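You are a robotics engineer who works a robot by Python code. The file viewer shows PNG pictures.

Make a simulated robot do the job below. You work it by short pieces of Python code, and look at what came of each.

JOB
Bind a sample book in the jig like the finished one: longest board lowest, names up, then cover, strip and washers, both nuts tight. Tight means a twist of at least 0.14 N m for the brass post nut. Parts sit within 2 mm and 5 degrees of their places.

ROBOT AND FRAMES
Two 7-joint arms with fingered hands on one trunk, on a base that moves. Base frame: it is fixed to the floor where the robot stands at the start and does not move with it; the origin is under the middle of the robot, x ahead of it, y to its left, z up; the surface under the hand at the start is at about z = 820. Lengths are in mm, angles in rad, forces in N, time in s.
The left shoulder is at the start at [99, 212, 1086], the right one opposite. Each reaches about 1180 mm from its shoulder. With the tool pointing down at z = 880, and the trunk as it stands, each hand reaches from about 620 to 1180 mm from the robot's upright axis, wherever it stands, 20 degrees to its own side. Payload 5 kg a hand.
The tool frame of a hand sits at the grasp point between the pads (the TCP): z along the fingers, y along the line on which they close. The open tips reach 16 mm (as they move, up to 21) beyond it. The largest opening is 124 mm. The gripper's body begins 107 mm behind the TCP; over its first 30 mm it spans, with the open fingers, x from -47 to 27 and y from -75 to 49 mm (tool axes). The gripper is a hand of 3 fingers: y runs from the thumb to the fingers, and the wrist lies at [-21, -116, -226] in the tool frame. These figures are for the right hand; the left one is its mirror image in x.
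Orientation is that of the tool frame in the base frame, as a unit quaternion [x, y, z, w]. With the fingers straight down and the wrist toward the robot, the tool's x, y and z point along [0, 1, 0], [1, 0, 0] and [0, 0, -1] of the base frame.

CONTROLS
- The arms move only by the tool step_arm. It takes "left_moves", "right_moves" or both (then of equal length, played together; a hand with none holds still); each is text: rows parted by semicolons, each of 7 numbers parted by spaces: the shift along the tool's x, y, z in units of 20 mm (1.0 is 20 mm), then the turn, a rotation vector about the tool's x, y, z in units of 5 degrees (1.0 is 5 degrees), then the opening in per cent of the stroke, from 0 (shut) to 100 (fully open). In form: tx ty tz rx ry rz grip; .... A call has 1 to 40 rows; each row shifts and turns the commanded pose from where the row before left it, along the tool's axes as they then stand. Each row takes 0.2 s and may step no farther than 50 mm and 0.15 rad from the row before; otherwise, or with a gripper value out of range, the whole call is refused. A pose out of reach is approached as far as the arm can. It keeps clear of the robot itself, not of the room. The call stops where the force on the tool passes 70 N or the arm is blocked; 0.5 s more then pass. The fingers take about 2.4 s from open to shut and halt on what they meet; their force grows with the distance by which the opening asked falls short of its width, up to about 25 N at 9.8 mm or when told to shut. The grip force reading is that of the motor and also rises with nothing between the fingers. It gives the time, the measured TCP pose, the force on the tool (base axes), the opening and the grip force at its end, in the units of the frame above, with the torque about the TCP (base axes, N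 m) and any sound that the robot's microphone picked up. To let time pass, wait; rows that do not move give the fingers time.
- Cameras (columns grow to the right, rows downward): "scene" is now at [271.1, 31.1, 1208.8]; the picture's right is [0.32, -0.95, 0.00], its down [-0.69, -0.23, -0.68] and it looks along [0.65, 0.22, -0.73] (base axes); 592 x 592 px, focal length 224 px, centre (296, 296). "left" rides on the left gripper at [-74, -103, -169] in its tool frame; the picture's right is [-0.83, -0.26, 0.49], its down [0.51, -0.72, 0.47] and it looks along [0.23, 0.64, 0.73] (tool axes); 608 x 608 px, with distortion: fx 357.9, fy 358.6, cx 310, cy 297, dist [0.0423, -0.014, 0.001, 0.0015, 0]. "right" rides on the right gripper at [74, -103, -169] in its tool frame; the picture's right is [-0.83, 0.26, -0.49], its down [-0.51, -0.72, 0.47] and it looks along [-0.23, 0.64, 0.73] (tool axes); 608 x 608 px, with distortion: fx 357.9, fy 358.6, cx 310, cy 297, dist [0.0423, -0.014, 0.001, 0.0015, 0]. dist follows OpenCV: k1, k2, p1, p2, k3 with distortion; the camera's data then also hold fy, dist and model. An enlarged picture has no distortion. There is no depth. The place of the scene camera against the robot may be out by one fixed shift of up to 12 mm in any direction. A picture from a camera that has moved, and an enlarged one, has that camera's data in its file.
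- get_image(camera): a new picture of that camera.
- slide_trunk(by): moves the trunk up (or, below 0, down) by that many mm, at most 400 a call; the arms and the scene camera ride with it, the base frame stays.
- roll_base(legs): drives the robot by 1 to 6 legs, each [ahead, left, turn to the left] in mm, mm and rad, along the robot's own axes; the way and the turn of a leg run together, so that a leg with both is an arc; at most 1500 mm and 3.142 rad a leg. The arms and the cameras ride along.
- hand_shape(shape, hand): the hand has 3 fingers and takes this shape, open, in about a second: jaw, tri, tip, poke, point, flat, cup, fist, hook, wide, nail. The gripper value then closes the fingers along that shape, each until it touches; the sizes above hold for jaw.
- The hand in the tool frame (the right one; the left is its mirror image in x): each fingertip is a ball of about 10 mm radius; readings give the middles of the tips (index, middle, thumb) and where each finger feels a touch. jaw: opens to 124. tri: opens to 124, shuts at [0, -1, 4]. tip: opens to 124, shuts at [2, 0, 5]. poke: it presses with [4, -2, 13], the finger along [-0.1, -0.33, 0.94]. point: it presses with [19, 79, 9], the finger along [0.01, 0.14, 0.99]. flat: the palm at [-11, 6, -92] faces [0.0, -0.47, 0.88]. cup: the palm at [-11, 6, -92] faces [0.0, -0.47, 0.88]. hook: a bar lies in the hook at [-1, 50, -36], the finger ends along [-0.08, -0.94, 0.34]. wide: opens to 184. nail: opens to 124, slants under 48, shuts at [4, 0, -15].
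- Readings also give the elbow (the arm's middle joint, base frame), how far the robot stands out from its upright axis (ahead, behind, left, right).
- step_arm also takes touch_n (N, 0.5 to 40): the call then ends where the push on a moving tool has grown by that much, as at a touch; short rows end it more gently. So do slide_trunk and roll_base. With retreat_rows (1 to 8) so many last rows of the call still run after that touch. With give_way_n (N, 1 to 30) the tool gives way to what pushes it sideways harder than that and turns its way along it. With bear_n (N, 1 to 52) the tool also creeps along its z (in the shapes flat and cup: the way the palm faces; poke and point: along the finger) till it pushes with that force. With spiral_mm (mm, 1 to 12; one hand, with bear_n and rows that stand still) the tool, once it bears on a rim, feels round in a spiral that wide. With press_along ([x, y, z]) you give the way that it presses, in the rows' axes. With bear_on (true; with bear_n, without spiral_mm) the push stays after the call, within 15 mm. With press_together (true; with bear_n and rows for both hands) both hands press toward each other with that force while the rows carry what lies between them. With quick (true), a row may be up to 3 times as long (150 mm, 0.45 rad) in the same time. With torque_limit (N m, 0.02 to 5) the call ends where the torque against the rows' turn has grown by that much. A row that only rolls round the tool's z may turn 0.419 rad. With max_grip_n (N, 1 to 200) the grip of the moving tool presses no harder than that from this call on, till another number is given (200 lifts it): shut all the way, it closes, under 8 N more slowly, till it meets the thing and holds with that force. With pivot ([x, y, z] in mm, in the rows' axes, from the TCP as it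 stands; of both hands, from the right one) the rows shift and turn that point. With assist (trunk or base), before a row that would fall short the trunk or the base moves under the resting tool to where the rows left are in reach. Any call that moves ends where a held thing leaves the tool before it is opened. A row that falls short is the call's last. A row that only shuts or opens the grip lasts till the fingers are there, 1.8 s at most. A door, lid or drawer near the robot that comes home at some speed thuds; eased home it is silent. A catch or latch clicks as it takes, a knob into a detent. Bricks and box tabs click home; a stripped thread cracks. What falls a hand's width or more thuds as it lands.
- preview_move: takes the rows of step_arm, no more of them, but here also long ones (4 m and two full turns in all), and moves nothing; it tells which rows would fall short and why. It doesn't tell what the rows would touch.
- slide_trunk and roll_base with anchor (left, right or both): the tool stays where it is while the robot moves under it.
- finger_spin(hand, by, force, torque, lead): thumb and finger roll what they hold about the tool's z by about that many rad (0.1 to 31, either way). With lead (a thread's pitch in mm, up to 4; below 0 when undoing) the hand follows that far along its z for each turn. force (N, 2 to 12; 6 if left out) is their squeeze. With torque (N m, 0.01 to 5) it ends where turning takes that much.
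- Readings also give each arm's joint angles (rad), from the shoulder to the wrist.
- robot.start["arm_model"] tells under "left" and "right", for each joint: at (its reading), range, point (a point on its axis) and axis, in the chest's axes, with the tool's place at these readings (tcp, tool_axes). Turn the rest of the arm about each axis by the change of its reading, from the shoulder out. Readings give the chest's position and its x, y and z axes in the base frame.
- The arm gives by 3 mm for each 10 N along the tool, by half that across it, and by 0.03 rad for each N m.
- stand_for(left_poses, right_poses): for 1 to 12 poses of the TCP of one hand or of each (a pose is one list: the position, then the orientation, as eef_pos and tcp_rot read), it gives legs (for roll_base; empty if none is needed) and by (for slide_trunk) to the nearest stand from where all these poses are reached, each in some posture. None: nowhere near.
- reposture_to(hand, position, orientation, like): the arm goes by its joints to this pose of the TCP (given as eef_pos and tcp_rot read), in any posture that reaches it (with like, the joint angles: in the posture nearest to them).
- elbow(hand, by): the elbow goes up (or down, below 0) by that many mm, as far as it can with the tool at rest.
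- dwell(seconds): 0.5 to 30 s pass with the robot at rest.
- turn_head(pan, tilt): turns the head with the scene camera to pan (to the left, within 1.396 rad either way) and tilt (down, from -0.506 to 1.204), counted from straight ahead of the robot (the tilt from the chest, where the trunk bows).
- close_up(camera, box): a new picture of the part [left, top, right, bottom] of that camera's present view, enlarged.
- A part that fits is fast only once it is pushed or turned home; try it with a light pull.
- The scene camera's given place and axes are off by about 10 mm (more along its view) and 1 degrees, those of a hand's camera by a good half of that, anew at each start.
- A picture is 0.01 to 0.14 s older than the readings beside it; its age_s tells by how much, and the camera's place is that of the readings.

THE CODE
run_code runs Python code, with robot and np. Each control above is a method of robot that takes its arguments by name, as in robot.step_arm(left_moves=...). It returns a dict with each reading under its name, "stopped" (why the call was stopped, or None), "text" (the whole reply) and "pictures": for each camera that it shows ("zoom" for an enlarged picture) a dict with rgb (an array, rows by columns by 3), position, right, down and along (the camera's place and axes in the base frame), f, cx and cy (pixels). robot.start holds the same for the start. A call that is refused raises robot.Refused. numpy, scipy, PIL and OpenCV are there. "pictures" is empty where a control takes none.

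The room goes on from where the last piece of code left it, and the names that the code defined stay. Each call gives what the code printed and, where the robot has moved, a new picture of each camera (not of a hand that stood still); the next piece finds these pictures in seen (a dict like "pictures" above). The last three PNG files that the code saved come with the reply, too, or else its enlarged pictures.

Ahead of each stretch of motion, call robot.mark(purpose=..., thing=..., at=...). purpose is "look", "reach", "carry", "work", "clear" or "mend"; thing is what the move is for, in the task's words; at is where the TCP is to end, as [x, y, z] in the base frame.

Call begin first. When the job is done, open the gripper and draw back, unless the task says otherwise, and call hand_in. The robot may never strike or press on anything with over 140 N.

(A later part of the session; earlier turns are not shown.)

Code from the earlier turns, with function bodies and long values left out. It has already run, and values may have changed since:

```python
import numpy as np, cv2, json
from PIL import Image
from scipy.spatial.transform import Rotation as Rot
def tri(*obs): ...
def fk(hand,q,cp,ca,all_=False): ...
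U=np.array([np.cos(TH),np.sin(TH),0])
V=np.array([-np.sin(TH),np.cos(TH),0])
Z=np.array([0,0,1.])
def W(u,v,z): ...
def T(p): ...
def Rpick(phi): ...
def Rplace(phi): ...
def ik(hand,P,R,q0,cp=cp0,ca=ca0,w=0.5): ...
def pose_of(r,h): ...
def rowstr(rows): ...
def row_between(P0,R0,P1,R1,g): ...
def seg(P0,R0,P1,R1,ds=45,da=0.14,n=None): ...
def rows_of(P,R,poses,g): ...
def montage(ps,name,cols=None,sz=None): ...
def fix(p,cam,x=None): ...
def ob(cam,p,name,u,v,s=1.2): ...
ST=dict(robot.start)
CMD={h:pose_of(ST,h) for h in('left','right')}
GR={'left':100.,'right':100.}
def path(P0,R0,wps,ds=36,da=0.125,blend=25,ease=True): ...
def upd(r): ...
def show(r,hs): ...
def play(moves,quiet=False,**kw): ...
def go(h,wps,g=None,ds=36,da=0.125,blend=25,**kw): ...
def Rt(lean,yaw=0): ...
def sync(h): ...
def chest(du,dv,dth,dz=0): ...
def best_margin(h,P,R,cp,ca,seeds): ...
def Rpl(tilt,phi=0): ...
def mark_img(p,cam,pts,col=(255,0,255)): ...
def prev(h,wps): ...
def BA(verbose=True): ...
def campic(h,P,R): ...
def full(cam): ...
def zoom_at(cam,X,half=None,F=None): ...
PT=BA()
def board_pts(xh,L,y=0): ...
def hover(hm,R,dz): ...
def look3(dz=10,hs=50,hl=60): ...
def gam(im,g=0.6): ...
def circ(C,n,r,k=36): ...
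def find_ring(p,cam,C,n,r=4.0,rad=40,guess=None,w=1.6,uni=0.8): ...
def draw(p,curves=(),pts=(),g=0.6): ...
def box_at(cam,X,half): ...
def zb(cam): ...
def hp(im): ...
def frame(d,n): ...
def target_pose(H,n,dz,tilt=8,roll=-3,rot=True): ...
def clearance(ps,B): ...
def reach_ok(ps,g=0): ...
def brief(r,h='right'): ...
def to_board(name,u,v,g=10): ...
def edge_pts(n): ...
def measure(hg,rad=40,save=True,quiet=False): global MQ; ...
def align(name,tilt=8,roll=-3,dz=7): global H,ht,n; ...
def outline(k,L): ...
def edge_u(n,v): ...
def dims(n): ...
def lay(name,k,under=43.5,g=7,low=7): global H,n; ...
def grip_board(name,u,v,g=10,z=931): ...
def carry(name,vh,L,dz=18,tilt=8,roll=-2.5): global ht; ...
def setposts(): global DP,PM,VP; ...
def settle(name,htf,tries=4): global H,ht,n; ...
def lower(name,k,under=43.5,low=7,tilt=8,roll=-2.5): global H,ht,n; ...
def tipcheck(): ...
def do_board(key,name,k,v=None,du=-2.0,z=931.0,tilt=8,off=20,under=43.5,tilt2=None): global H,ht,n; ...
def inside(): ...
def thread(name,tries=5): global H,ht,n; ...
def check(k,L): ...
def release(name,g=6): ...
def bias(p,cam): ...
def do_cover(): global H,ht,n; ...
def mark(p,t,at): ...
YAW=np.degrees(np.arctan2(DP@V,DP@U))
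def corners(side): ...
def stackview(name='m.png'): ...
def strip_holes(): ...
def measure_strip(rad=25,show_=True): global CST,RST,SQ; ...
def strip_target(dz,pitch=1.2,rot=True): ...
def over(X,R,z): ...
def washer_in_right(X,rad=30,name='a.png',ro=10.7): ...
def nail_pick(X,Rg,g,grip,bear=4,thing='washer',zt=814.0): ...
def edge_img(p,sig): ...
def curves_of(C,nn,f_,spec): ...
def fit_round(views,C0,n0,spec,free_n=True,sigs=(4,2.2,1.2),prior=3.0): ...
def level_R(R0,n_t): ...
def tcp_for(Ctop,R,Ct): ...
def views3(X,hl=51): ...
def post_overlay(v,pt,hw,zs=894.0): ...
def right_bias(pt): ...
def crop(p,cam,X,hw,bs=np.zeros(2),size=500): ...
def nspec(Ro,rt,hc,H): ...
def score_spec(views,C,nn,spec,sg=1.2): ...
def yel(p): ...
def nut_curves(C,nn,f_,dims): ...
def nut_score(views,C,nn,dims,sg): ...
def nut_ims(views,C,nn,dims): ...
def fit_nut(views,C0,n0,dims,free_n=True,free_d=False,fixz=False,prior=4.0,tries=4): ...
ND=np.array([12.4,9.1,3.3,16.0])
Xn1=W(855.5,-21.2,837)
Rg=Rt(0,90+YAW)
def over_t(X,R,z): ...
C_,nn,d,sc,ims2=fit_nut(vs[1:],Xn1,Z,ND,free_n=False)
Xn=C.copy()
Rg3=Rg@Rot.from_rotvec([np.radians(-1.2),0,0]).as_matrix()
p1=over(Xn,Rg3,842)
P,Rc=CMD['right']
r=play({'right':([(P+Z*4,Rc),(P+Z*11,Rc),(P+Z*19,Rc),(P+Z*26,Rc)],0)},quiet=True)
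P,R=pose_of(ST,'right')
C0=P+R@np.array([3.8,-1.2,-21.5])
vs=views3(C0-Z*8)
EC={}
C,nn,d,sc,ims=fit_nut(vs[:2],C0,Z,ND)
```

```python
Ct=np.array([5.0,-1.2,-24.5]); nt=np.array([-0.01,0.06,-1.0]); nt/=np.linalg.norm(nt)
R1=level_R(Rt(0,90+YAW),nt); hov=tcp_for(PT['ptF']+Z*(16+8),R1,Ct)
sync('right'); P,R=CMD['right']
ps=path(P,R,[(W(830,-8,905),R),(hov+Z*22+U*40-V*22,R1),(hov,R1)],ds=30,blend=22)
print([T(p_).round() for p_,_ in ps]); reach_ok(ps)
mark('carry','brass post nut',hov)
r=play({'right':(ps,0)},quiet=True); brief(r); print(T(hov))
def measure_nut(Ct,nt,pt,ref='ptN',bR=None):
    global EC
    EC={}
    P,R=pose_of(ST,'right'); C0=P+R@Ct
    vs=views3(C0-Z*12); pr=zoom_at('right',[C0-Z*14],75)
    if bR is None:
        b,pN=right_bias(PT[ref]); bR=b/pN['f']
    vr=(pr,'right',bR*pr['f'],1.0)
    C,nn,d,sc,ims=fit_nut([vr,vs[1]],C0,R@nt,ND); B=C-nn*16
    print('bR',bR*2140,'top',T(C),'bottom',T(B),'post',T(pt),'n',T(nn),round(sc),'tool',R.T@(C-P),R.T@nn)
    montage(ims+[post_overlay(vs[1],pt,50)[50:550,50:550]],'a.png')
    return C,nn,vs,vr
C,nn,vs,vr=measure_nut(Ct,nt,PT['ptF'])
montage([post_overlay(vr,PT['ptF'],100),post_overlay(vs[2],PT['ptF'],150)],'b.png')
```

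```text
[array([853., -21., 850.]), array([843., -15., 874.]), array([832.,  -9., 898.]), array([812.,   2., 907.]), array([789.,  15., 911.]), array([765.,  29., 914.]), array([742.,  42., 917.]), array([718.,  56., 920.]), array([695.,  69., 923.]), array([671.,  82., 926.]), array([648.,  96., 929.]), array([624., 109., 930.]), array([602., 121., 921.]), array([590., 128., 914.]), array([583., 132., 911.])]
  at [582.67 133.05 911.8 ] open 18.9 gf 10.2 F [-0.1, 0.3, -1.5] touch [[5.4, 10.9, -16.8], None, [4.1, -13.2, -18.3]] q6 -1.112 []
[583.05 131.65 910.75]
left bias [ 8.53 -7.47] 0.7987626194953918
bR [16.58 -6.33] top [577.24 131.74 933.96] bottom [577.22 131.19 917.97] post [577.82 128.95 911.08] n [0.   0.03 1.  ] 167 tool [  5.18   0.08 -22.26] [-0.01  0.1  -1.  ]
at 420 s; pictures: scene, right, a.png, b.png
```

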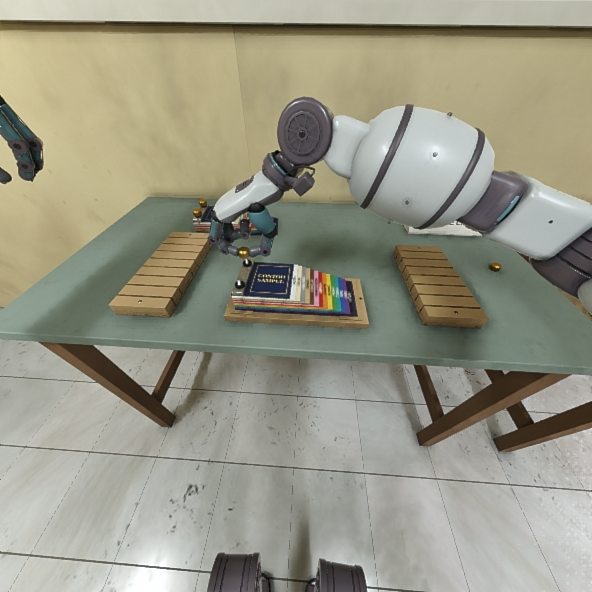

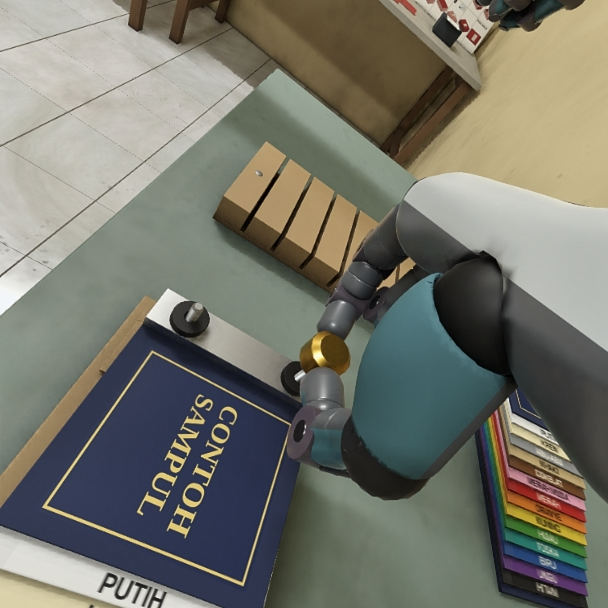

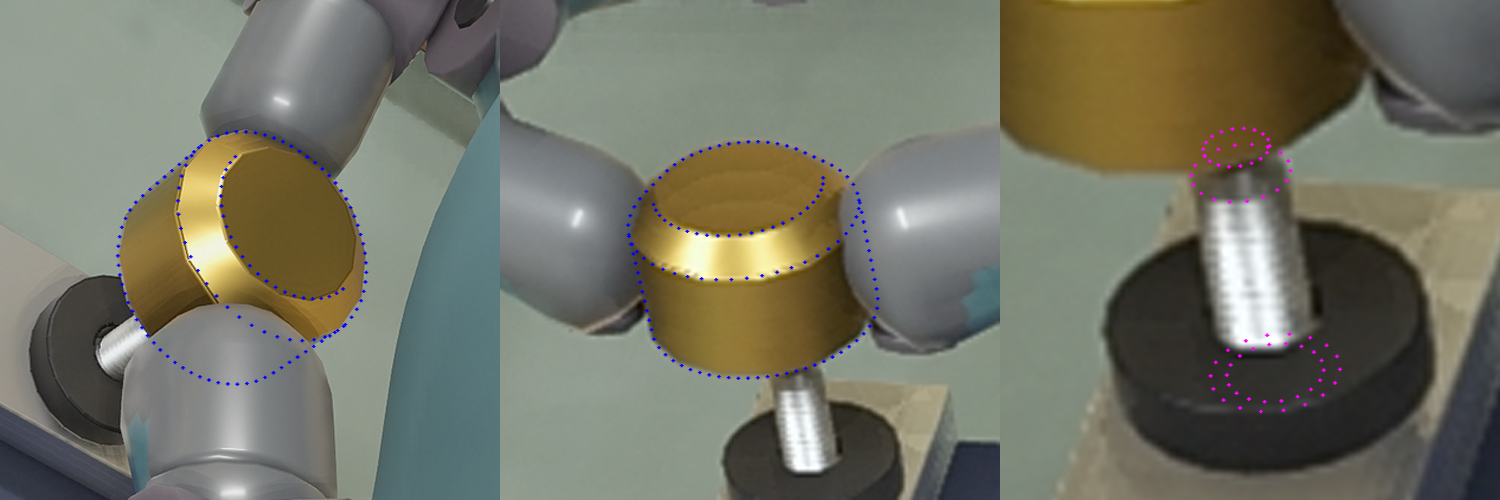

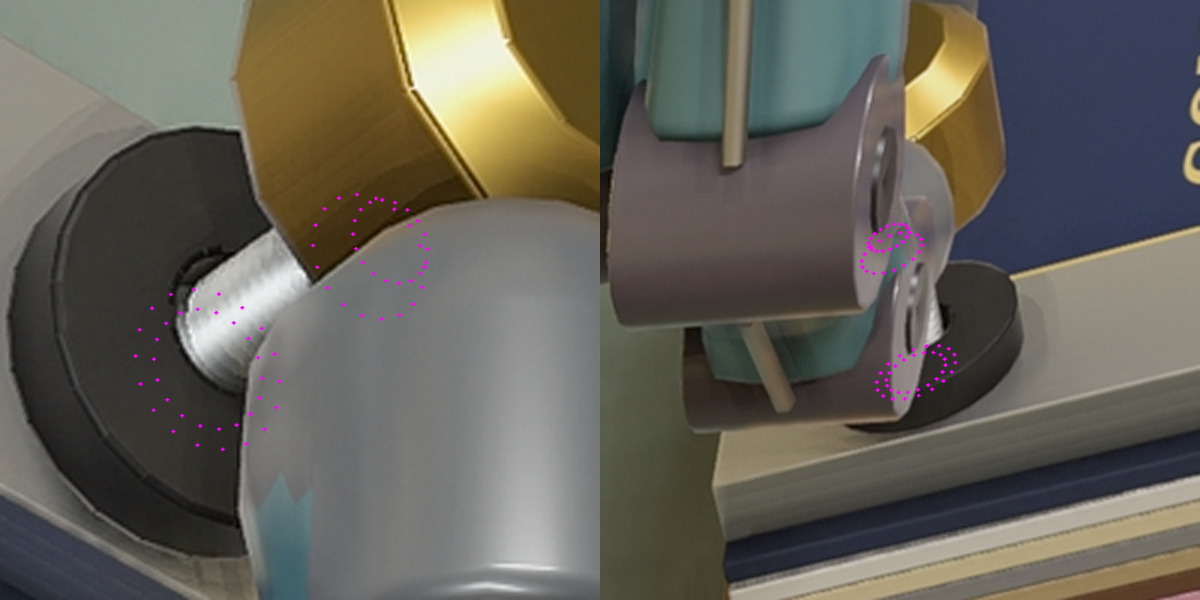

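```python
P,R=pose_of(ST,'right')
for k in range(2):
    C3,n3,d,sc,ims=fit_nut([vr,vs[1],vs[2]],C,nn,ND,free_d=bool(k)); print('top',T(C3),'bottom',T(C3-16*n3),T(n3),d,sc,'tool',R.T@(C3-P),R.T@n3)
montage(ims,'a.png')
```

```text
top [577.58 131.74 933.76] bottom [577.47 131.45 917.77] [0.01 0.02 1.  ] [12.4  9.1  3.3 16. ] 202.61417493476466 tool [  4.83   0.06 -22.06] [-0.02  0.08 -1.  ]
top [577.14 131.47 933.94] bottom [577.25 131.65 917.94] [-0.01 -0.01  1.  ] [12.05  8.84  3.24 15.92] 225.6609091793626 tool [  5.27  -0.2  -22.26] [-0.01  0.05 -1.  ]
at 420 s; pictures: a.png
```

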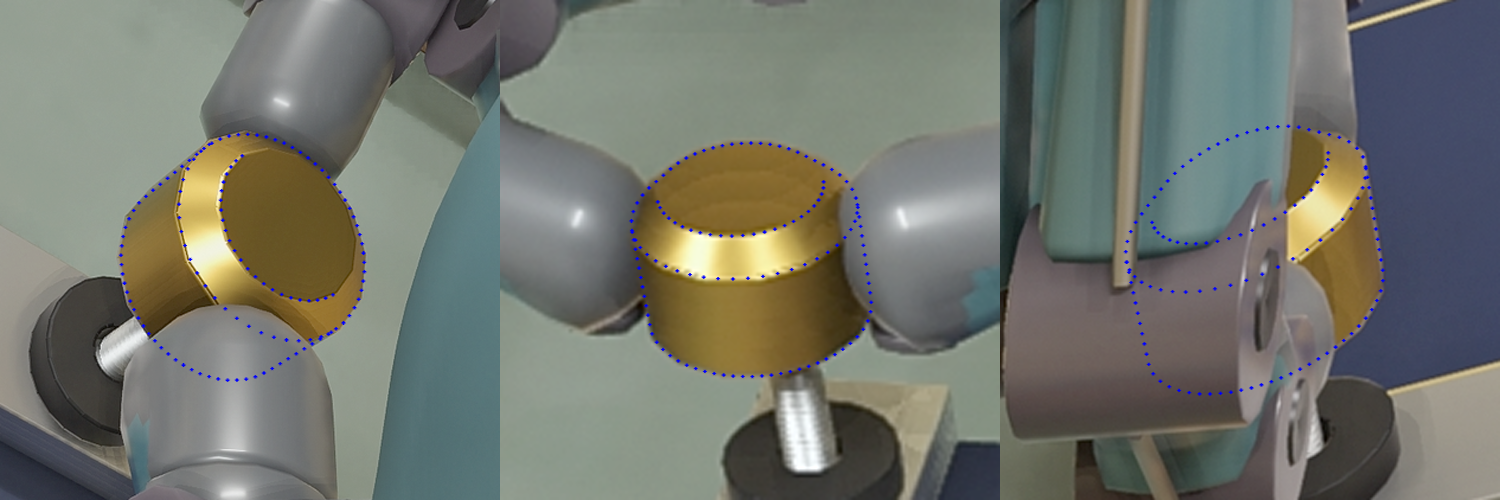

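```python
ND=np.array([12.05,8.85,3.25,16.0]); Ct=R.T@(C3-P); nt=R.T@Z
def measure_nut(pt,ref='ptN',bR=None,left=True):
    global EC
    EC={}
    P,R=pose_of(ST,'right'); C0=P+R@Ct
    vs=views3(C0-Z*12); pr=zoom_at('right',[C0-Z*14],75)
    if bR is None:
        b,pN=right_bias(PT[ref]); bR=b/pN['f']
    vr=(pr,'right',bR*pr['f'],1.0)
    C,nn,d,sc,ims=fit_nut([vr,vs[1]]+([vs[2]] if left else []),C0,R@nt,ND,tries=3); B=C-nn*16
    print('bR',bR*2140,'top',T(C),'bottom',T(B),'post',T(pt),'n',T(nn),round(sc),'tool',R.T@(C-P),R.T@nn)
    montage(ims,'a.png')
    return C,nn,vs,vr
sync('right'); P,Rc=CMD['right']
d=(PT['ptF']-(C3-16*n3))*[1,1,0]; p1=P+d-Z*5.3
mark('carry','brass post nut',p1-Z*4)
r=play({'right':([(P+d*0.7-Z*2,Rc),(P+d-Z*4,Rc),(p1,Rc)],0)},quiet=True,touch_n=2); brief(r)
C,nn,vs,vr=measure_nut(PT['ptF'])
```

```text
at [581.98 131.16 906.5 ] open 18.9 gf 10.0 F [-0.4, 0.1, 0.1] touch [[4.9, 11.8, -16.9], None, [3.6, -12.7, -18.6]] q6 -1.11 []
left bias [ 8.22 -6.59] 0.8139222264289856
bR [3.38 6.54] top [577.94 128.08 928.09] bottom [577.91 128.39 912.09] post [577.82 128.95 911.08] n [ 0.   -0.02  1.  ] 200 tool [  3.85  -1.77 -21.77] [-0.01  0.04 -1.  ]
at 421 s; pictures: scene, right, a.png
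```

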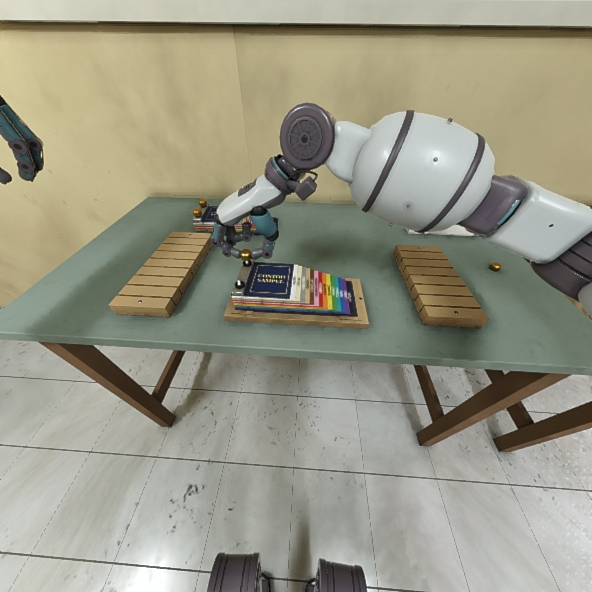

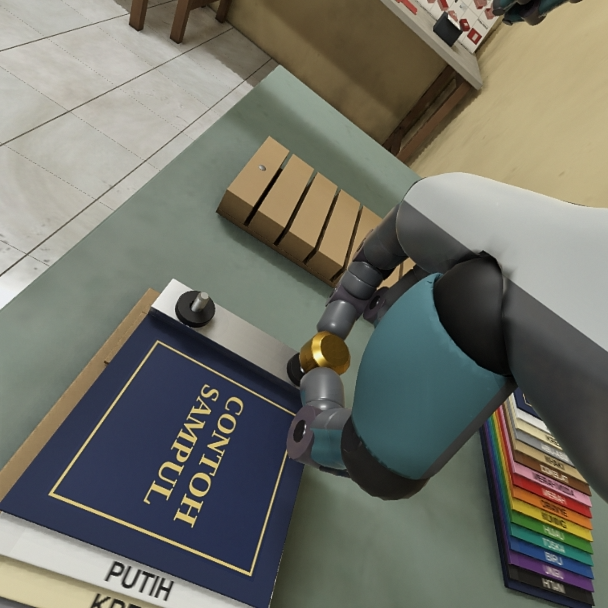

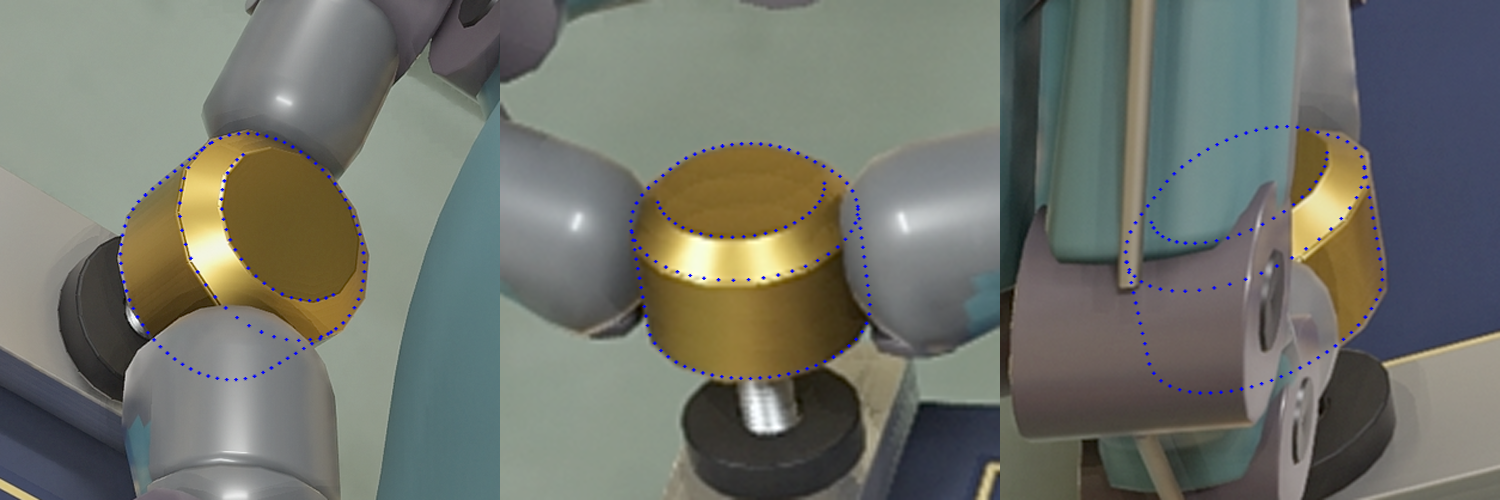

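```python
P,R=pose_of(ST,'right'); Ct=np.array([4.5,-1.0,-22.0])
sync('right'); P,Rc=CMD['right']
p1=P+V*0.45-Z*1.0; p2=p1-Z*10
r=play({'right':([(p1,Rc)]+seg(p1,Rc,p2,Rc,n=9),0)},quiet=True,touch_n=2); brief(r)
C,nn,vs,vr=measure_nut(PT['ptF'])
```

```text
right uvz [582.61 131.21 896.1 ] err [ 0.63 -0.41  0.6 ] [-0.04  0.01  0.11] open 18.4 gf 10.2 F [-0.7, 0.9, -0.4] Tq [0.0, -0.03, 0.01] elbow [ 456.03 -408.18 1025.4 ] q [2.037, 0.494, -1.307, 1.838, 1.66, -1.103, -0.291]
  t 423.3 stopped: stopped in row 10 (right hand): the force on the tool changed by as much as was asked; the commanded pose now lies on the row's line, as far along as the tool got ["right joints allow a turn about the tool's z of: [3.665, -2.793]", "stopped in row 10 (right hand): the force on the tool changed by as much as was asked; the commanded pose now lies on the row's line, as far along as the tool got"]
  resync right
  at [582.61 131.21 896.1 ] open 18.4 gf 10.2 F [-0.7, 0.9, -0.4] touch [[5.0, 10.7, -16.8], None, [4.2, -12.8, -18.7]] q6 -1.103 []
left bias [ 8.28 -6.92] 0.8017475008964539
bR [ 8.43 -0.08] top [577.42 128.77 920.27] bottom [577.37 128.86 904.27] post [577.82 128.95 911.08] n [ 0.   -0.01  1.  ] 203 tool [  4.97  -0.96 -24.32] [-0.01  0.05 -1.  ]
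at 423 s; pictures: scene, right, a.png
```

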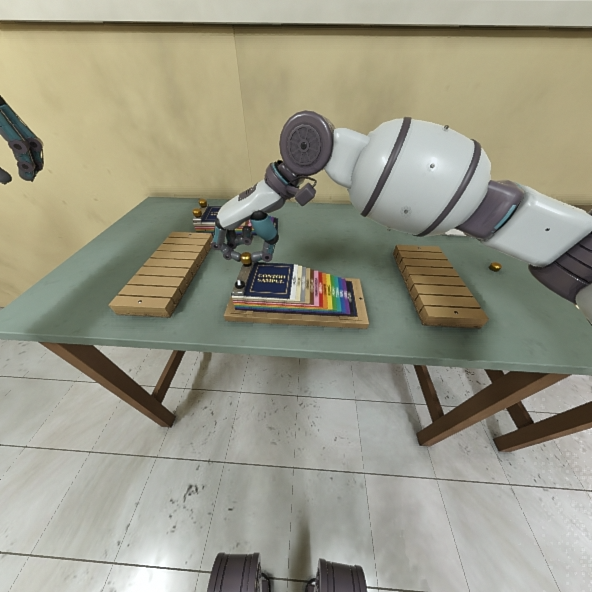

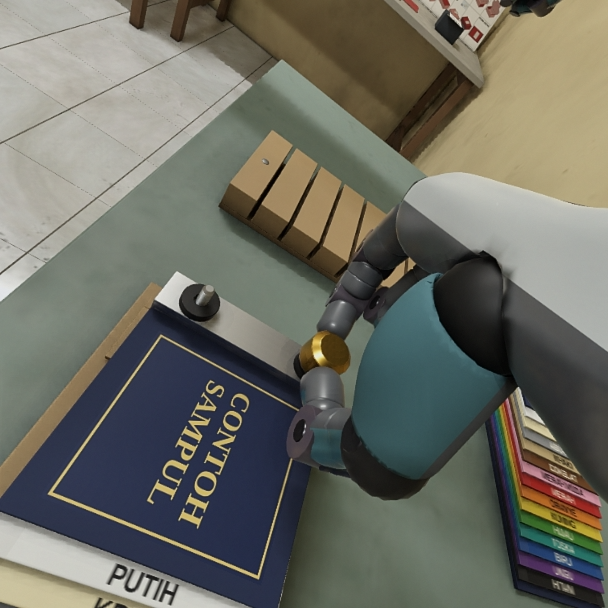

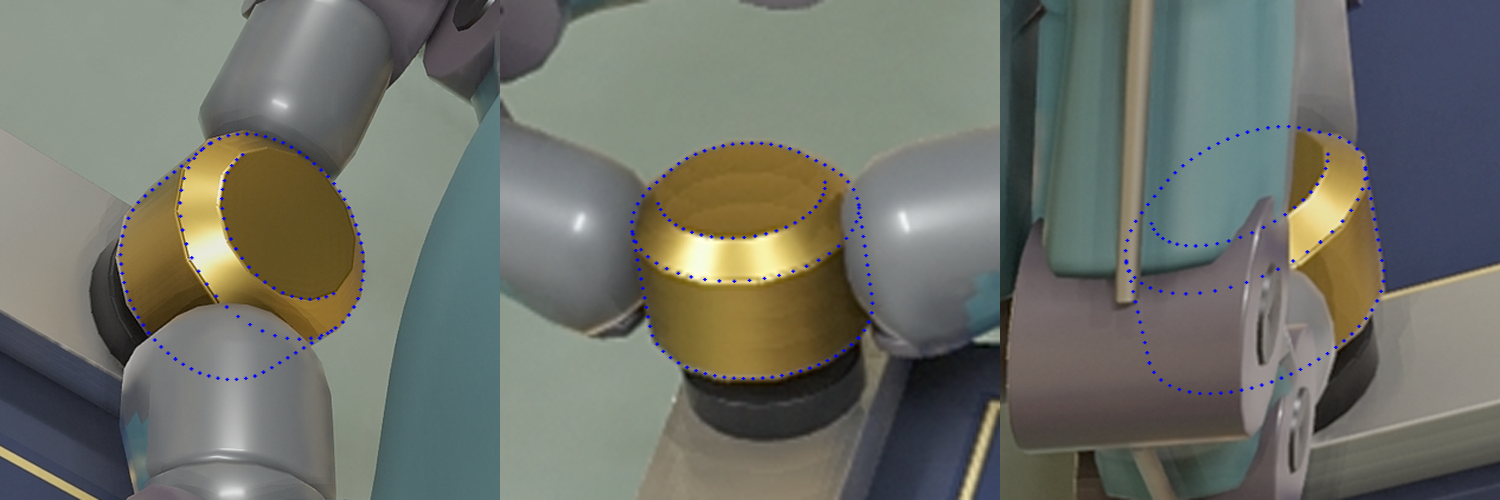

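```python
P,R=pose_of(ST,'right')
mark('work','brass post nut',P-Z*5)
r=upd(robot.finger_spin(hand='right',by=6.3,force=6,torque=0.06,lead=1.0)); print(r['text'][:1800]); brief(r)
CMD['right']=pose_of(ST,'right')
C,nn,vs,vr=measure_nut(PT['ptF'])
```

```text
time: 447.7
left_eef_pos: [445.7, 674.0, 1059.6]
left_tcp_rot: [0.908, 0.418, -0.001, 0.002]
left_force: [0.1, -0.7, -0.7]
left_ft_torque: [0.0, 0.0, 0.0]
left_opening: 12.6
left_grasp_force: 0.1
left_shape: jaw
left_fingertips: [[-7.8, 16.2, 5.1], [15.1, 15.0, 4.9], [0.4, -17.2, 3.6]]
left_joint angles: [-0.122, 1.773, 1.025, 1.539, 2.18, -1.379, -0.796]
left_elbow: [-46.6, 685.0, 1165.2]
right_eef_pos: [532.4, 272.7, 895.7]
right_tcp_rot: [-0.13, 0.991, 0.03, 0.001]
right_force: [0.0, 0.2, -0.2]
right_ft_torque: [-0.01, 0.0, 0.03]
right_opening: 24.8
right_grasp_force: 0.0
right_shape: nail
right_fingertips: [[11.8, 20.7, -14.4], [-13.0, -4.3, -60.5], [-2.8, -22.6, -16.7]]
right_joint angles: [2.035, 0.494, -1.307, 1.836, 1.66, -1.103, -0.293]
right_elbow: [543.7, -281.0, 1025.4]
trunk travel left (down, up): [-276.0, 288.0]
robot x, y, heading: [-73.0, -17.5, 0.256]
stands out: [738.0, 297.0, 782.0, 489.0]
chest position: [8.6, 4.9, 1098.3]
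chest axes: [[0.7821, 0.2018, -0.5896], [-0.2498, 0.9683, 0.0], [0.5709, 0.1473, 0.8077]]
head pan, tilt: [0.059, 0.799]
fingers rolled: 6.301
strokes: 12
  at [583.72 130.71 895.7 ] open 24.8 gf 0.0 F [0.0, 0.2, -0.2] touch None q6 -1.103 []
left bias [ 8.44 -6.7 ] 0.8014823794364929
bR [-8.03  8.2 ] top [577.35 128.43 919.43] bottom [577.69 128.87 903.44] post [577.82 128.95 911.08] n [-0.02 -0.03  1.  ] 192 tool [  6.16  -0.82 -23.88] [ 0.01  0.03 -1.  ]
at 448 s; pictures: scene, right, a.png
```

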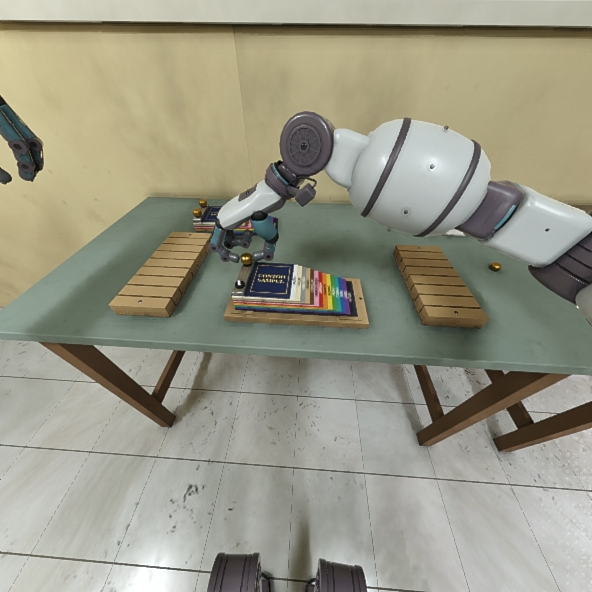

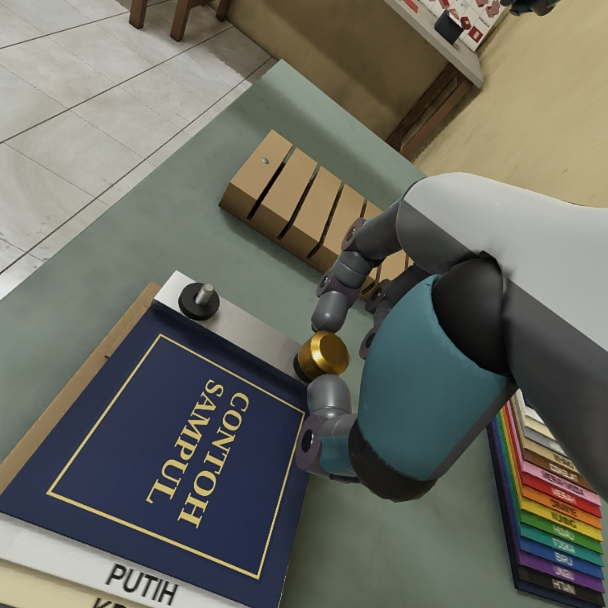

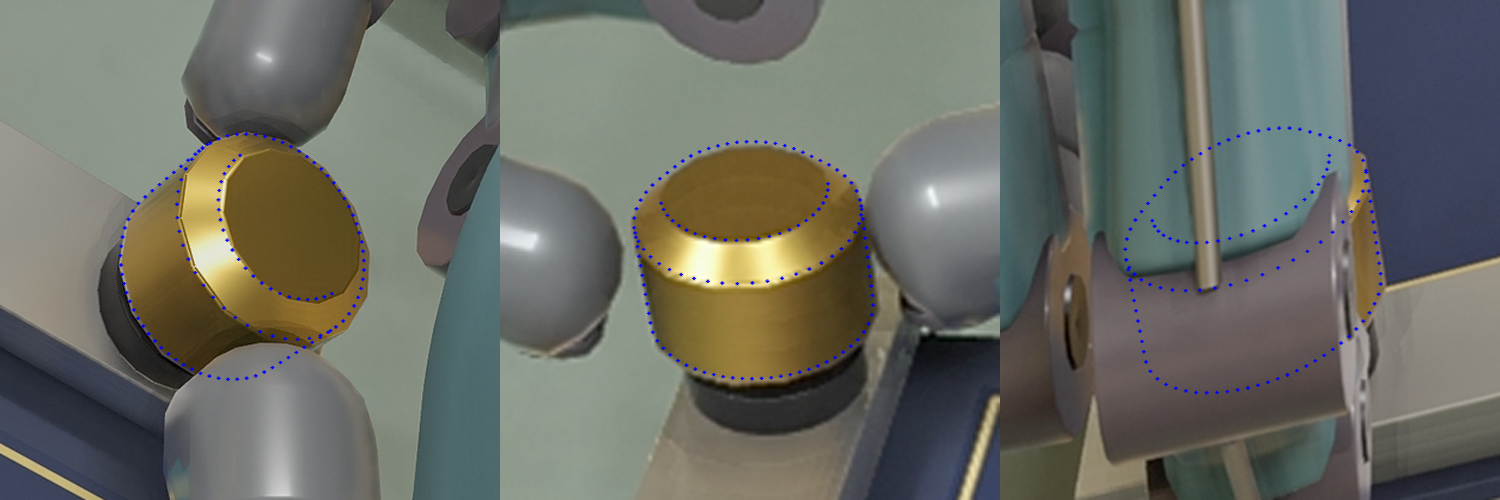

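```python
def spin(by,**kw):
    r=upd(robot.finger_spin(hand='right',by=by,**kw)); L=r['text'].split('\n'); i=[k for k,l in enumerate(L) if l.startswith('head pan')][0]
    print('t',r['time'],'stopped',r['stopped'],L[i+1:],'Tq',r['right_ft_torque']); brief(r); CMD['right']=pose_of(ST,'right'); return r
r=spin(31,force=6,torque=0.2,lead=1.0)
C,nn,vs,vr=measure_nut(PT['ptF'],left=False)
```

```text
t 547.1 stopped the grip shut on nothing ['fingers rolled: 17.139', 'strokes: 27', 'stopped: the grip shut on nothing'] Tq [0.01, 0.0, -0.01]
  at [572.56 127.5  908.5 ] open 0.0 gf 9.0 F [-0.6, -5.0, 1.3] touch [None, None, [1.8, -5.8, -9.9]] q6 -0.984 []
left bias [ 8.07 -6.34] 0.7832199335098267
bR [0.38 6.83] top [574.24 126.84 926.27] bottom [568.34 123.18 911.85] post [577.82 128.95 911.08] n [0.37 0.23 0.9 ] 34 tool [ -1.29   0.44 -17.81] [-0.25  0.36 -0.9 ]
at 547 s; pictures: scene, right, a.png
```

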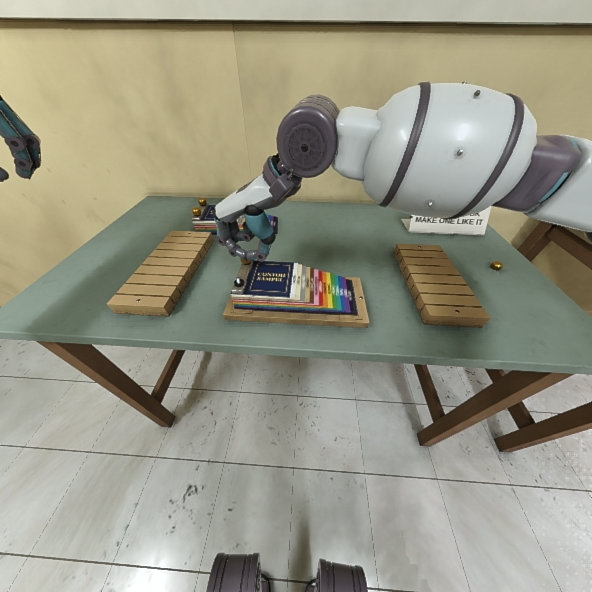

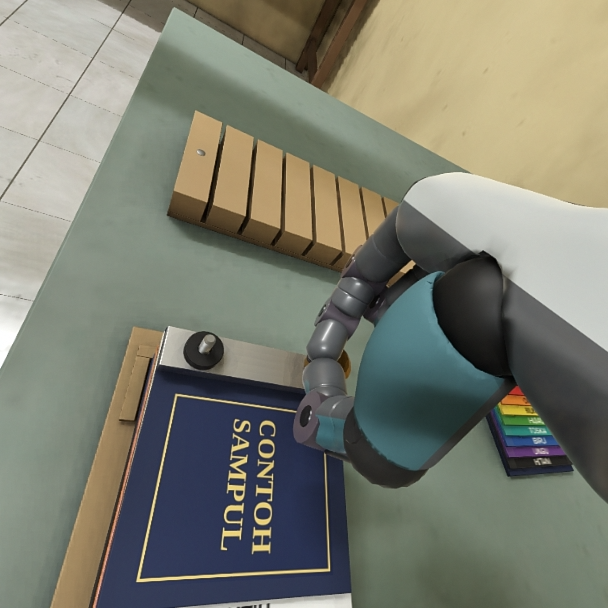

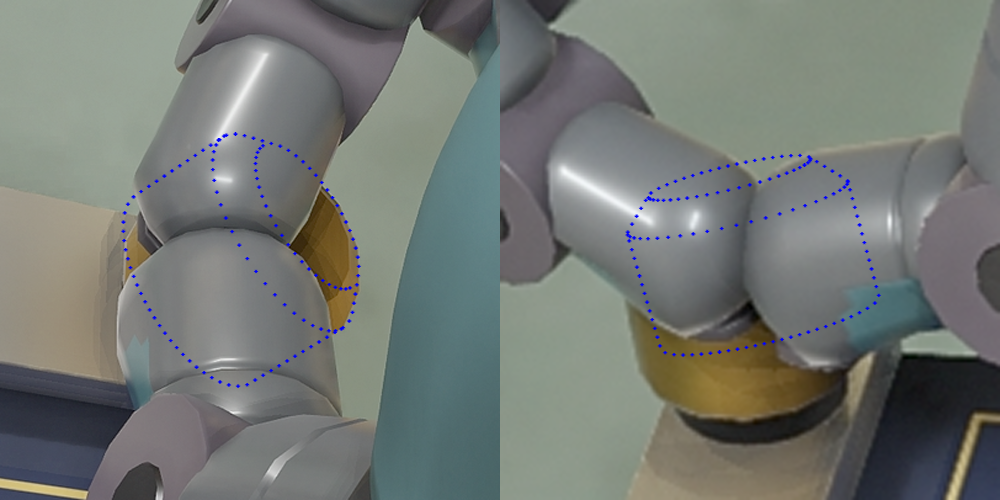

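```python
print(r['text'])
P,R=pose_of(ST,'right'); print(T(P),'x',T(R[:,0]),'y',T(R[:,1]),'z',T(R[:,2]))
s=zoom_at('scene',[PT['ptF'],PT['ptN']],50); l=zoom_at('left',[PT['ptF'],PT['ptN']],51)
p0=zb('left'); bL,q=bias(p0,'left'); bL=bL*l['f']/p0['f']; print(bL,q)
montage([gam(s['rgb'],0.7),gam(l['rgb'],0.7)],'a.png')
montage([post_overlay((s,'scene',np.array([0.2,-0.25]),0.4),PT['ptN'],60),post_overlay((s,'scene',np.array([0.2,-0.25]),0.4),PT['ptF'],60),post_overlay((l,'left',bL,0.6),PT['ptN'],90)],'b.png')
```

```text
time: 547.1
left_eef_pos: [445.5, 673.7, 1059.9]
left_tcp_rot: [0.908, 0.418, -0.001, 0.002]
left_force: [-0.1, 0.2, -0.3]
left_mean force: [0.21, -0.08, 0.1]
left_ft_torque: [0.0, -0.01, 0.02]
left_opening: 12.6
left_grasp_force: 0.0
left_shape: jaw
left_fingertips: [[-7.8, 16.2, 5.1], [15.1, 15.0, 4.9], [0.4, -17.2, 3.6]]
left_joint angles: [-0.108, 1.775, 1.019, 1.538, 2.182, -1.384, -0.792]
left_elbow: [-45.8, 684.8, 1163.5]
right_eef_pos: [522.4, 266.8, 908.5]
right_tcp_rot: [0.03, 0.999, 0.016, -0.014]
right_force: [-0.6, -5.0, 1.3]
right_mean force: [-1.01, -5.32, 0.68]
right_ft_torque: [0.01, 0.0, -0.01]
right_opening: 0.0
right_grasp_force: 9.0
right_shape: nail
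right_fingertips: [[8.0, 1.3, -15.3], [-12.8, -3.5, -70.9], [2.7, -13.4, -14.8]]
right_touch: [-, -, [1.8, -5.8, -9.9]]
right_joint angles: [2.213, 0.541, -1.478, 1.948, 1.527, -0.984, 0.182]
right_elbow: [547.7, -298.8, 1088.4]
trunk travel left (down, up): [-271.0, 292.0]
robot x, y, heading: [-73.0, -17.4, 0.256]
stands out: [734.0, 298.0, 781.0, 504.0]
chest position: [9.8, 2.6, 1094.0]
chest axes: [[0.7799, 0.2015, -0.5926], [-0.2499, 0.9683, 0.0004], [0.5739, 0.1478, 0.8055]]
head pan, tilt: [0.059, 0.799]
fingers rolled: 17.139
strokes: 27
stopped: the grip shut on nothing
[572.56 127.5  908.5 ] x [-0.95  0.31  0.03] y [0.31 0.95 0.03] z [-0.02  0.04 -1.  ]
[ 9.53 -7.48] 0.7851134538650513
at 547 s; pictures: a.png, b.png
```

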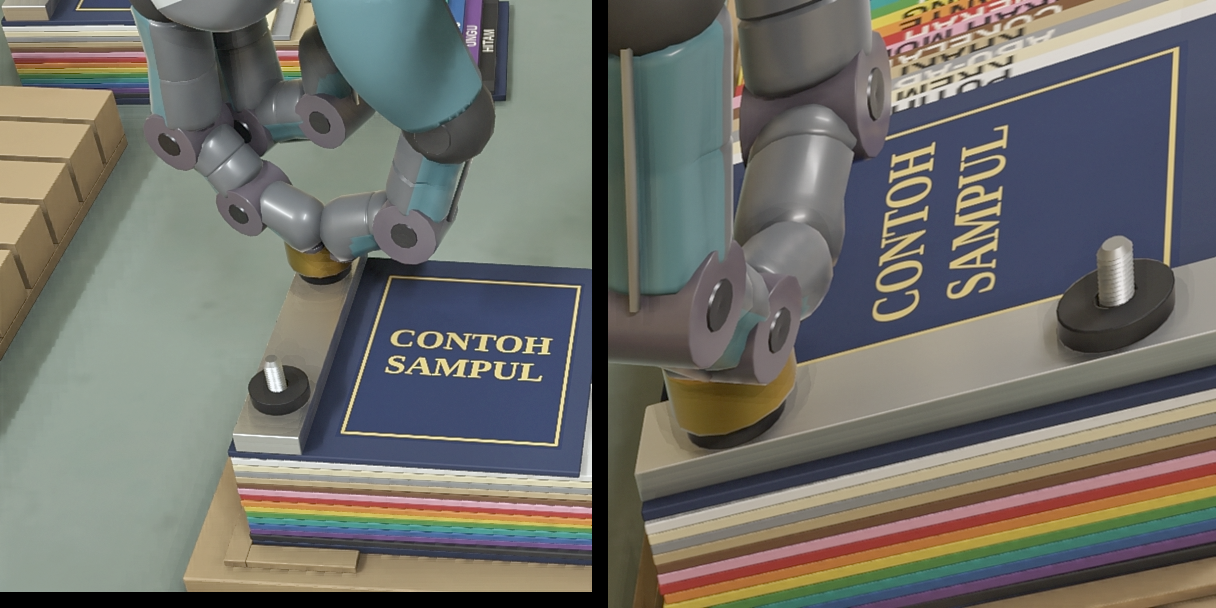

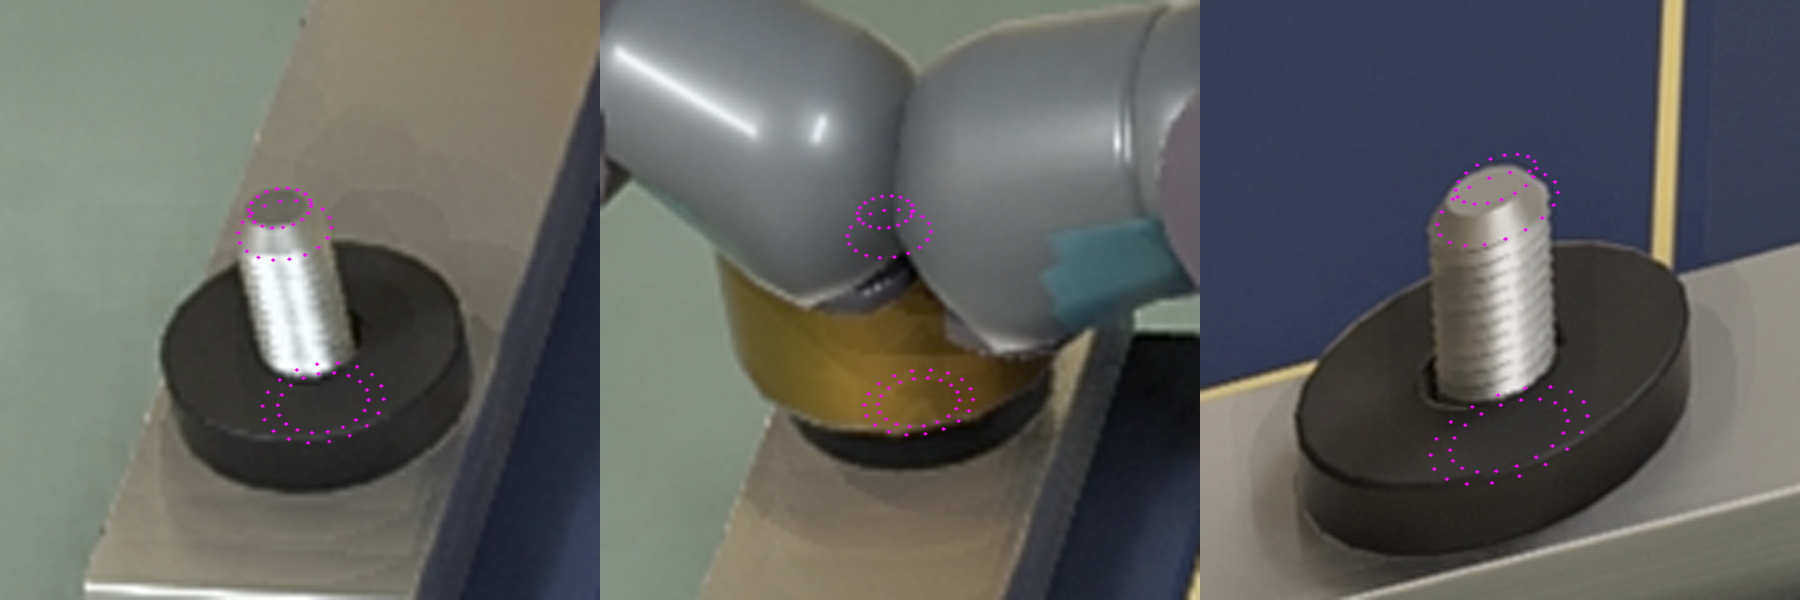

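```python
PCn=np.array([4.2,-1.2,0])
def over_n(X,R,z): return np.r_[(X-R@PCn)[:2],z]
CMD['right']=pose_of(ST,'right'); P,R=CMD['right']
Rw=Rt(0,92); p1=over_n(PT['ptF'],Rw,909); p2=over_n(PT['ptF'],Rw,890.5)
mark('mend','brass post nut',p2)
ps=[(P+Z*3,R)]+seg(P+Z*3,R,p1,Rw,n=5)+seg(p1,Rw,p2,Rw,n=3)
r=play({'right':(ps,30)},quiet=True); brief(r); print(T(p2),r['right_fingertips'])
P,R=pose_of(ST,'right'); Ct=R.T@(np.r_[PT['ptF'][:2],915]-P); nt=R.T@Z
C,nn,vs,vr=measure_nut(PT['ptF'],left=False)
```

```text
at [581.78 130.39 889.8 ] open 37.7 gf 0.0 F [-0.4, 0.1, -0.1] touch None q6 -1.061 []
[581.98 130.3  890.5 ] [[3.7, 28.7, -13.5], [-12.8, -3.6, -56.7], [3.1, -29.7, -16.0]]
left bias [ 8.86 -7.38] 0.8043298721313477
bR [-0.03 16.79] top [577.47 128.08 917.14] bottom [577.81 128.85 901.16] post [577.82 128.95 911.08] n [-0.02 -0.05  1.  ] 167 tool [  4.29  -1.96 -27.37] [ 0.02 -0.04 -1.  ]
at 549 s; pictures: scene, right, a.png
```

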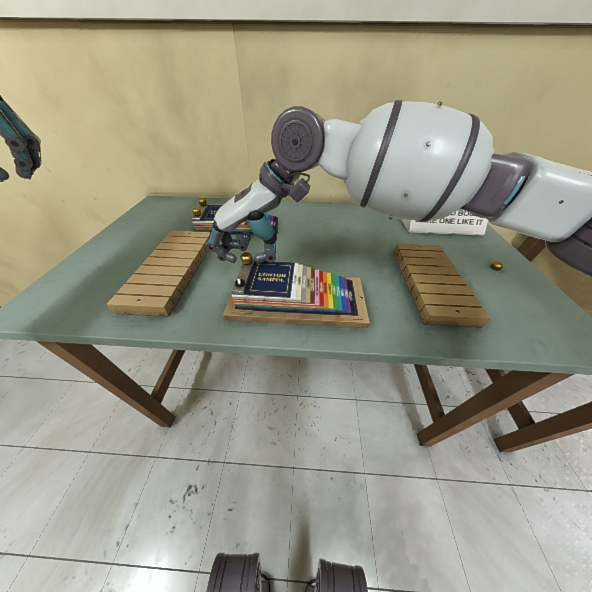

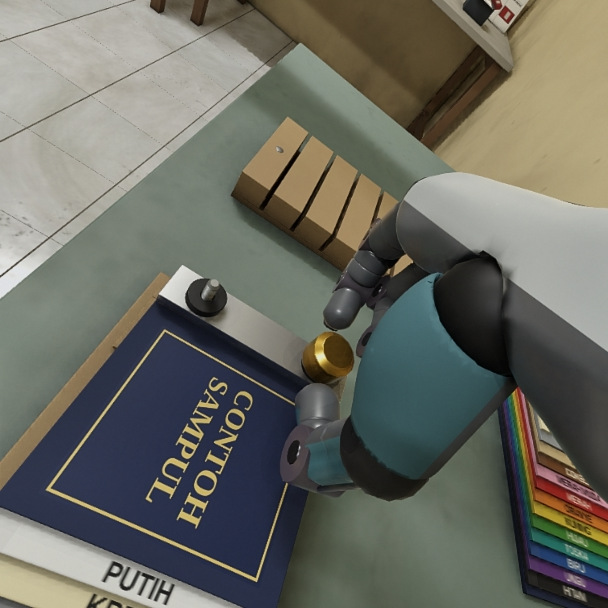

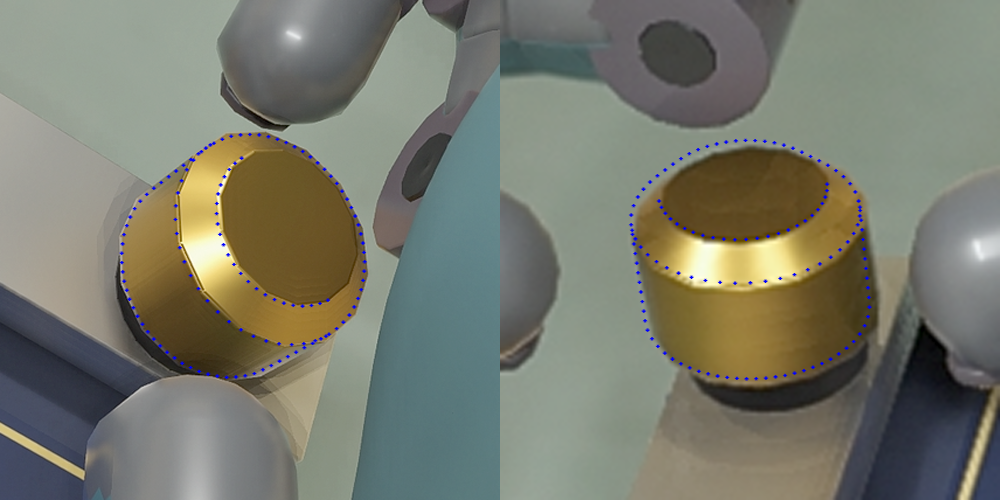

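```python
def heights(pts_n=(),pts_w=()):
    global EC
    EC={}
    s=zoom_at('scene',[PT['ptF'],PT['ptN']],50); v=[(s,'scene',np.array([0.2,-0.25]),0.4)]; ims=[]
    for nm in pts_n:
        zs=np.arange(911,924,0.1); best=max(((nut_score(v,np.r_[PT[nm][:2],z]+V*dv,Z,ND,2.0),z,dv) for z in zs for dv in(-0.6,-0.3,0,0.3,0.6)))
        print(nm,'nut top',best); ims+=nut_ims(v,np.r_[PT[nm][:2],best[1]]+V*best[2],Z,ND)
    for nm in pts_w:
        zs=np.arange(895,903,0.1); best=max(((score_spec(v,np.r_[PT[nm][:2],z]+V*dv,Z,[(0.3,10,'all'),(4.8,10,'front')],2.0),z,dv) for z in zs for dv in(-0.6,-0.3,0,0.3,0.6)))
        print(nm,'washer top',best)
    if pts_n:
        for nm in pts_n:
            zs=np.arange(891,897,0.1); best=max(((score_spec(v,np.r_[PT[nm][:2],z]+V*dv,Z,[(0,10,'front')],2.0),z,dv) for z in zs for dv in(-0.6,-0.3,0,0.3,0.6)))
            print(nm,'washer bottom',best)
    return s,ims
s,ims=heights(['ptF'],['ptN'])
fb=zoom_at('scene',[W(880,340,900)],50)
Image.fromarray(gam(fb['rgb'],0.7)).save('b.png')
montage(ims,'a.png')
```

```text
ptF nut top (np.float64(98.75605688581354), np.float64(916.1000000000012), -0.6)
ptN washer top (np.float64(55.17420081383363), np.float64(899.300000000001), -0.6)
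ptF washer bottom (np.float64(18.964694229495844), np.float64(895.0000000000009), -0.6)
at 549 s; pictures: b.png, a.png
```

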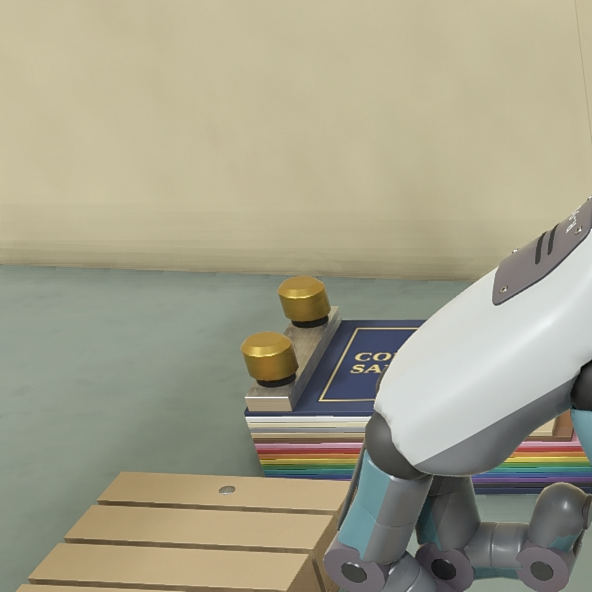

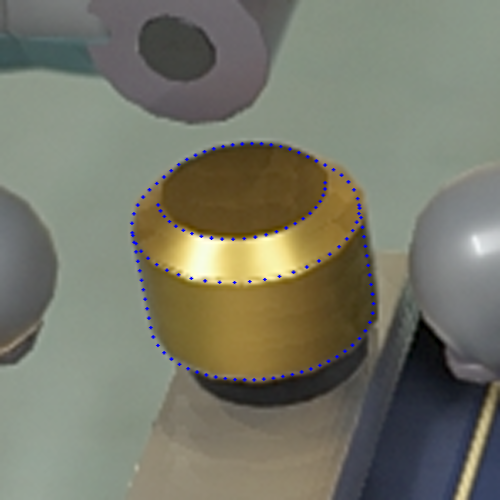

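```python
def axis_torque(r,pt):
    P,R=pose_of(r,'right'); F=np.array(r.get('right_mean force',r['right_force'])); c=(pt-P)/1000; c[2]=0
    return r['right_ft_torque'][2]-np.cross(c,F)[2]
def wrist_turn(pt,deg,lim,step=2.0):
    P,Rc=CMD['right']; Pm,Rm=pose_of(ST,'right'); c=(pt-Pm)*[1,1,0]; n=int(np.ceil(abs(deg)/step)); ps=[]
    for k in range(1,n+1):
        Q=Rot.from_rotvec(-Z*np.radians(deg)*k/n).as_matrix(); ps.append((P+c-Q@c,Q@Rc))
    r=play({'right':(ps,0)},quiet=True,torque_limit=lim); brief(r)
    Pn,Rn=pose_of(r,'right'); print('  turned',np.degrees(Rot.from_matrix(Rn@Rm.T).as_rotvec()),'Tq',r['right_ft_torque'],'axis',axis_torque(r,pt),r['right_fingertips'])
    return r
mark('work','brass post nut',CMD['right'][0])
r=play({'right':([CMD['right']]*3,0)},quiet=True,max_grip_n=22); brief(r); print(r['right_ft_torque'],r['right_fingertips'],axis_torque(r,PT['ptF']))
pa=zoom_at('right',[PT['ptF']],60)
r=wrist_turn(PT['ptF'],30,0.2)
pb=zoom_at('right',[PT['ptF']],60)
montage([gam(pa['rgb'],0.7),gam(pb['rgb'],0.7)],'a.png')
```

```text
at [581.9  130.05 890.1 ] open 16.3 gf 10.5 F [0.3, 0.0, -0.5] touch [[3.7, 9.2, -14.3], None, [5.1, -14.2, -15.9]] q6 -1.061 []
[-0.01, 0.01, 0.04] [[6.8, 16.5, -13.6], [-12.4, -5.2, -68.3], [1.8, -22.7, -16.0]] 0.03922531090204848
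right uvz [582.82 130.84 890.3 ] err [ 0.85  2.72 -0.2 ] [ 0.19  0.17 14.53] open 15.8 gf 22.2 F [1.5, -0.4, -0.4] Tq [0.03, 0.05, 0.17] elbow [ 459.6  -416.34 1080.4 ] q [2.201, 0.515, -1.489, 1.901, 1.557, -0.998, 0.063]
  t 555.1 stopped: stopped in row 9 (right hand): the torque grew by the amount asked; the commanded pose is now the measured one ["right joints allow a turn about the tool's z of: [3.491, -2.967]", 'stopped in row 9 (right hand): the torque grew by the amount asked; the commanded pose is now the measured one']
  resync right
  at [582.82 130.84 890.3 ] open 15.8 gf 22.2 F [1.5, -0.4, -0.4] touch [[2.7, 10.1, -14.6], None, [4.5, -14.9, -16.3]] q6 -0.998 []
  turned [ -0.38   0.35 -15.29] Tq [0.03, 0.05, 0.17] axis 0.16363291127191013 [[4.9, 16.7, -15.3], [-12.8, -3.9, -71.0], [1.1, -22.0, -16.8]]
at 555 s; pictures: scene, right, a.png
```

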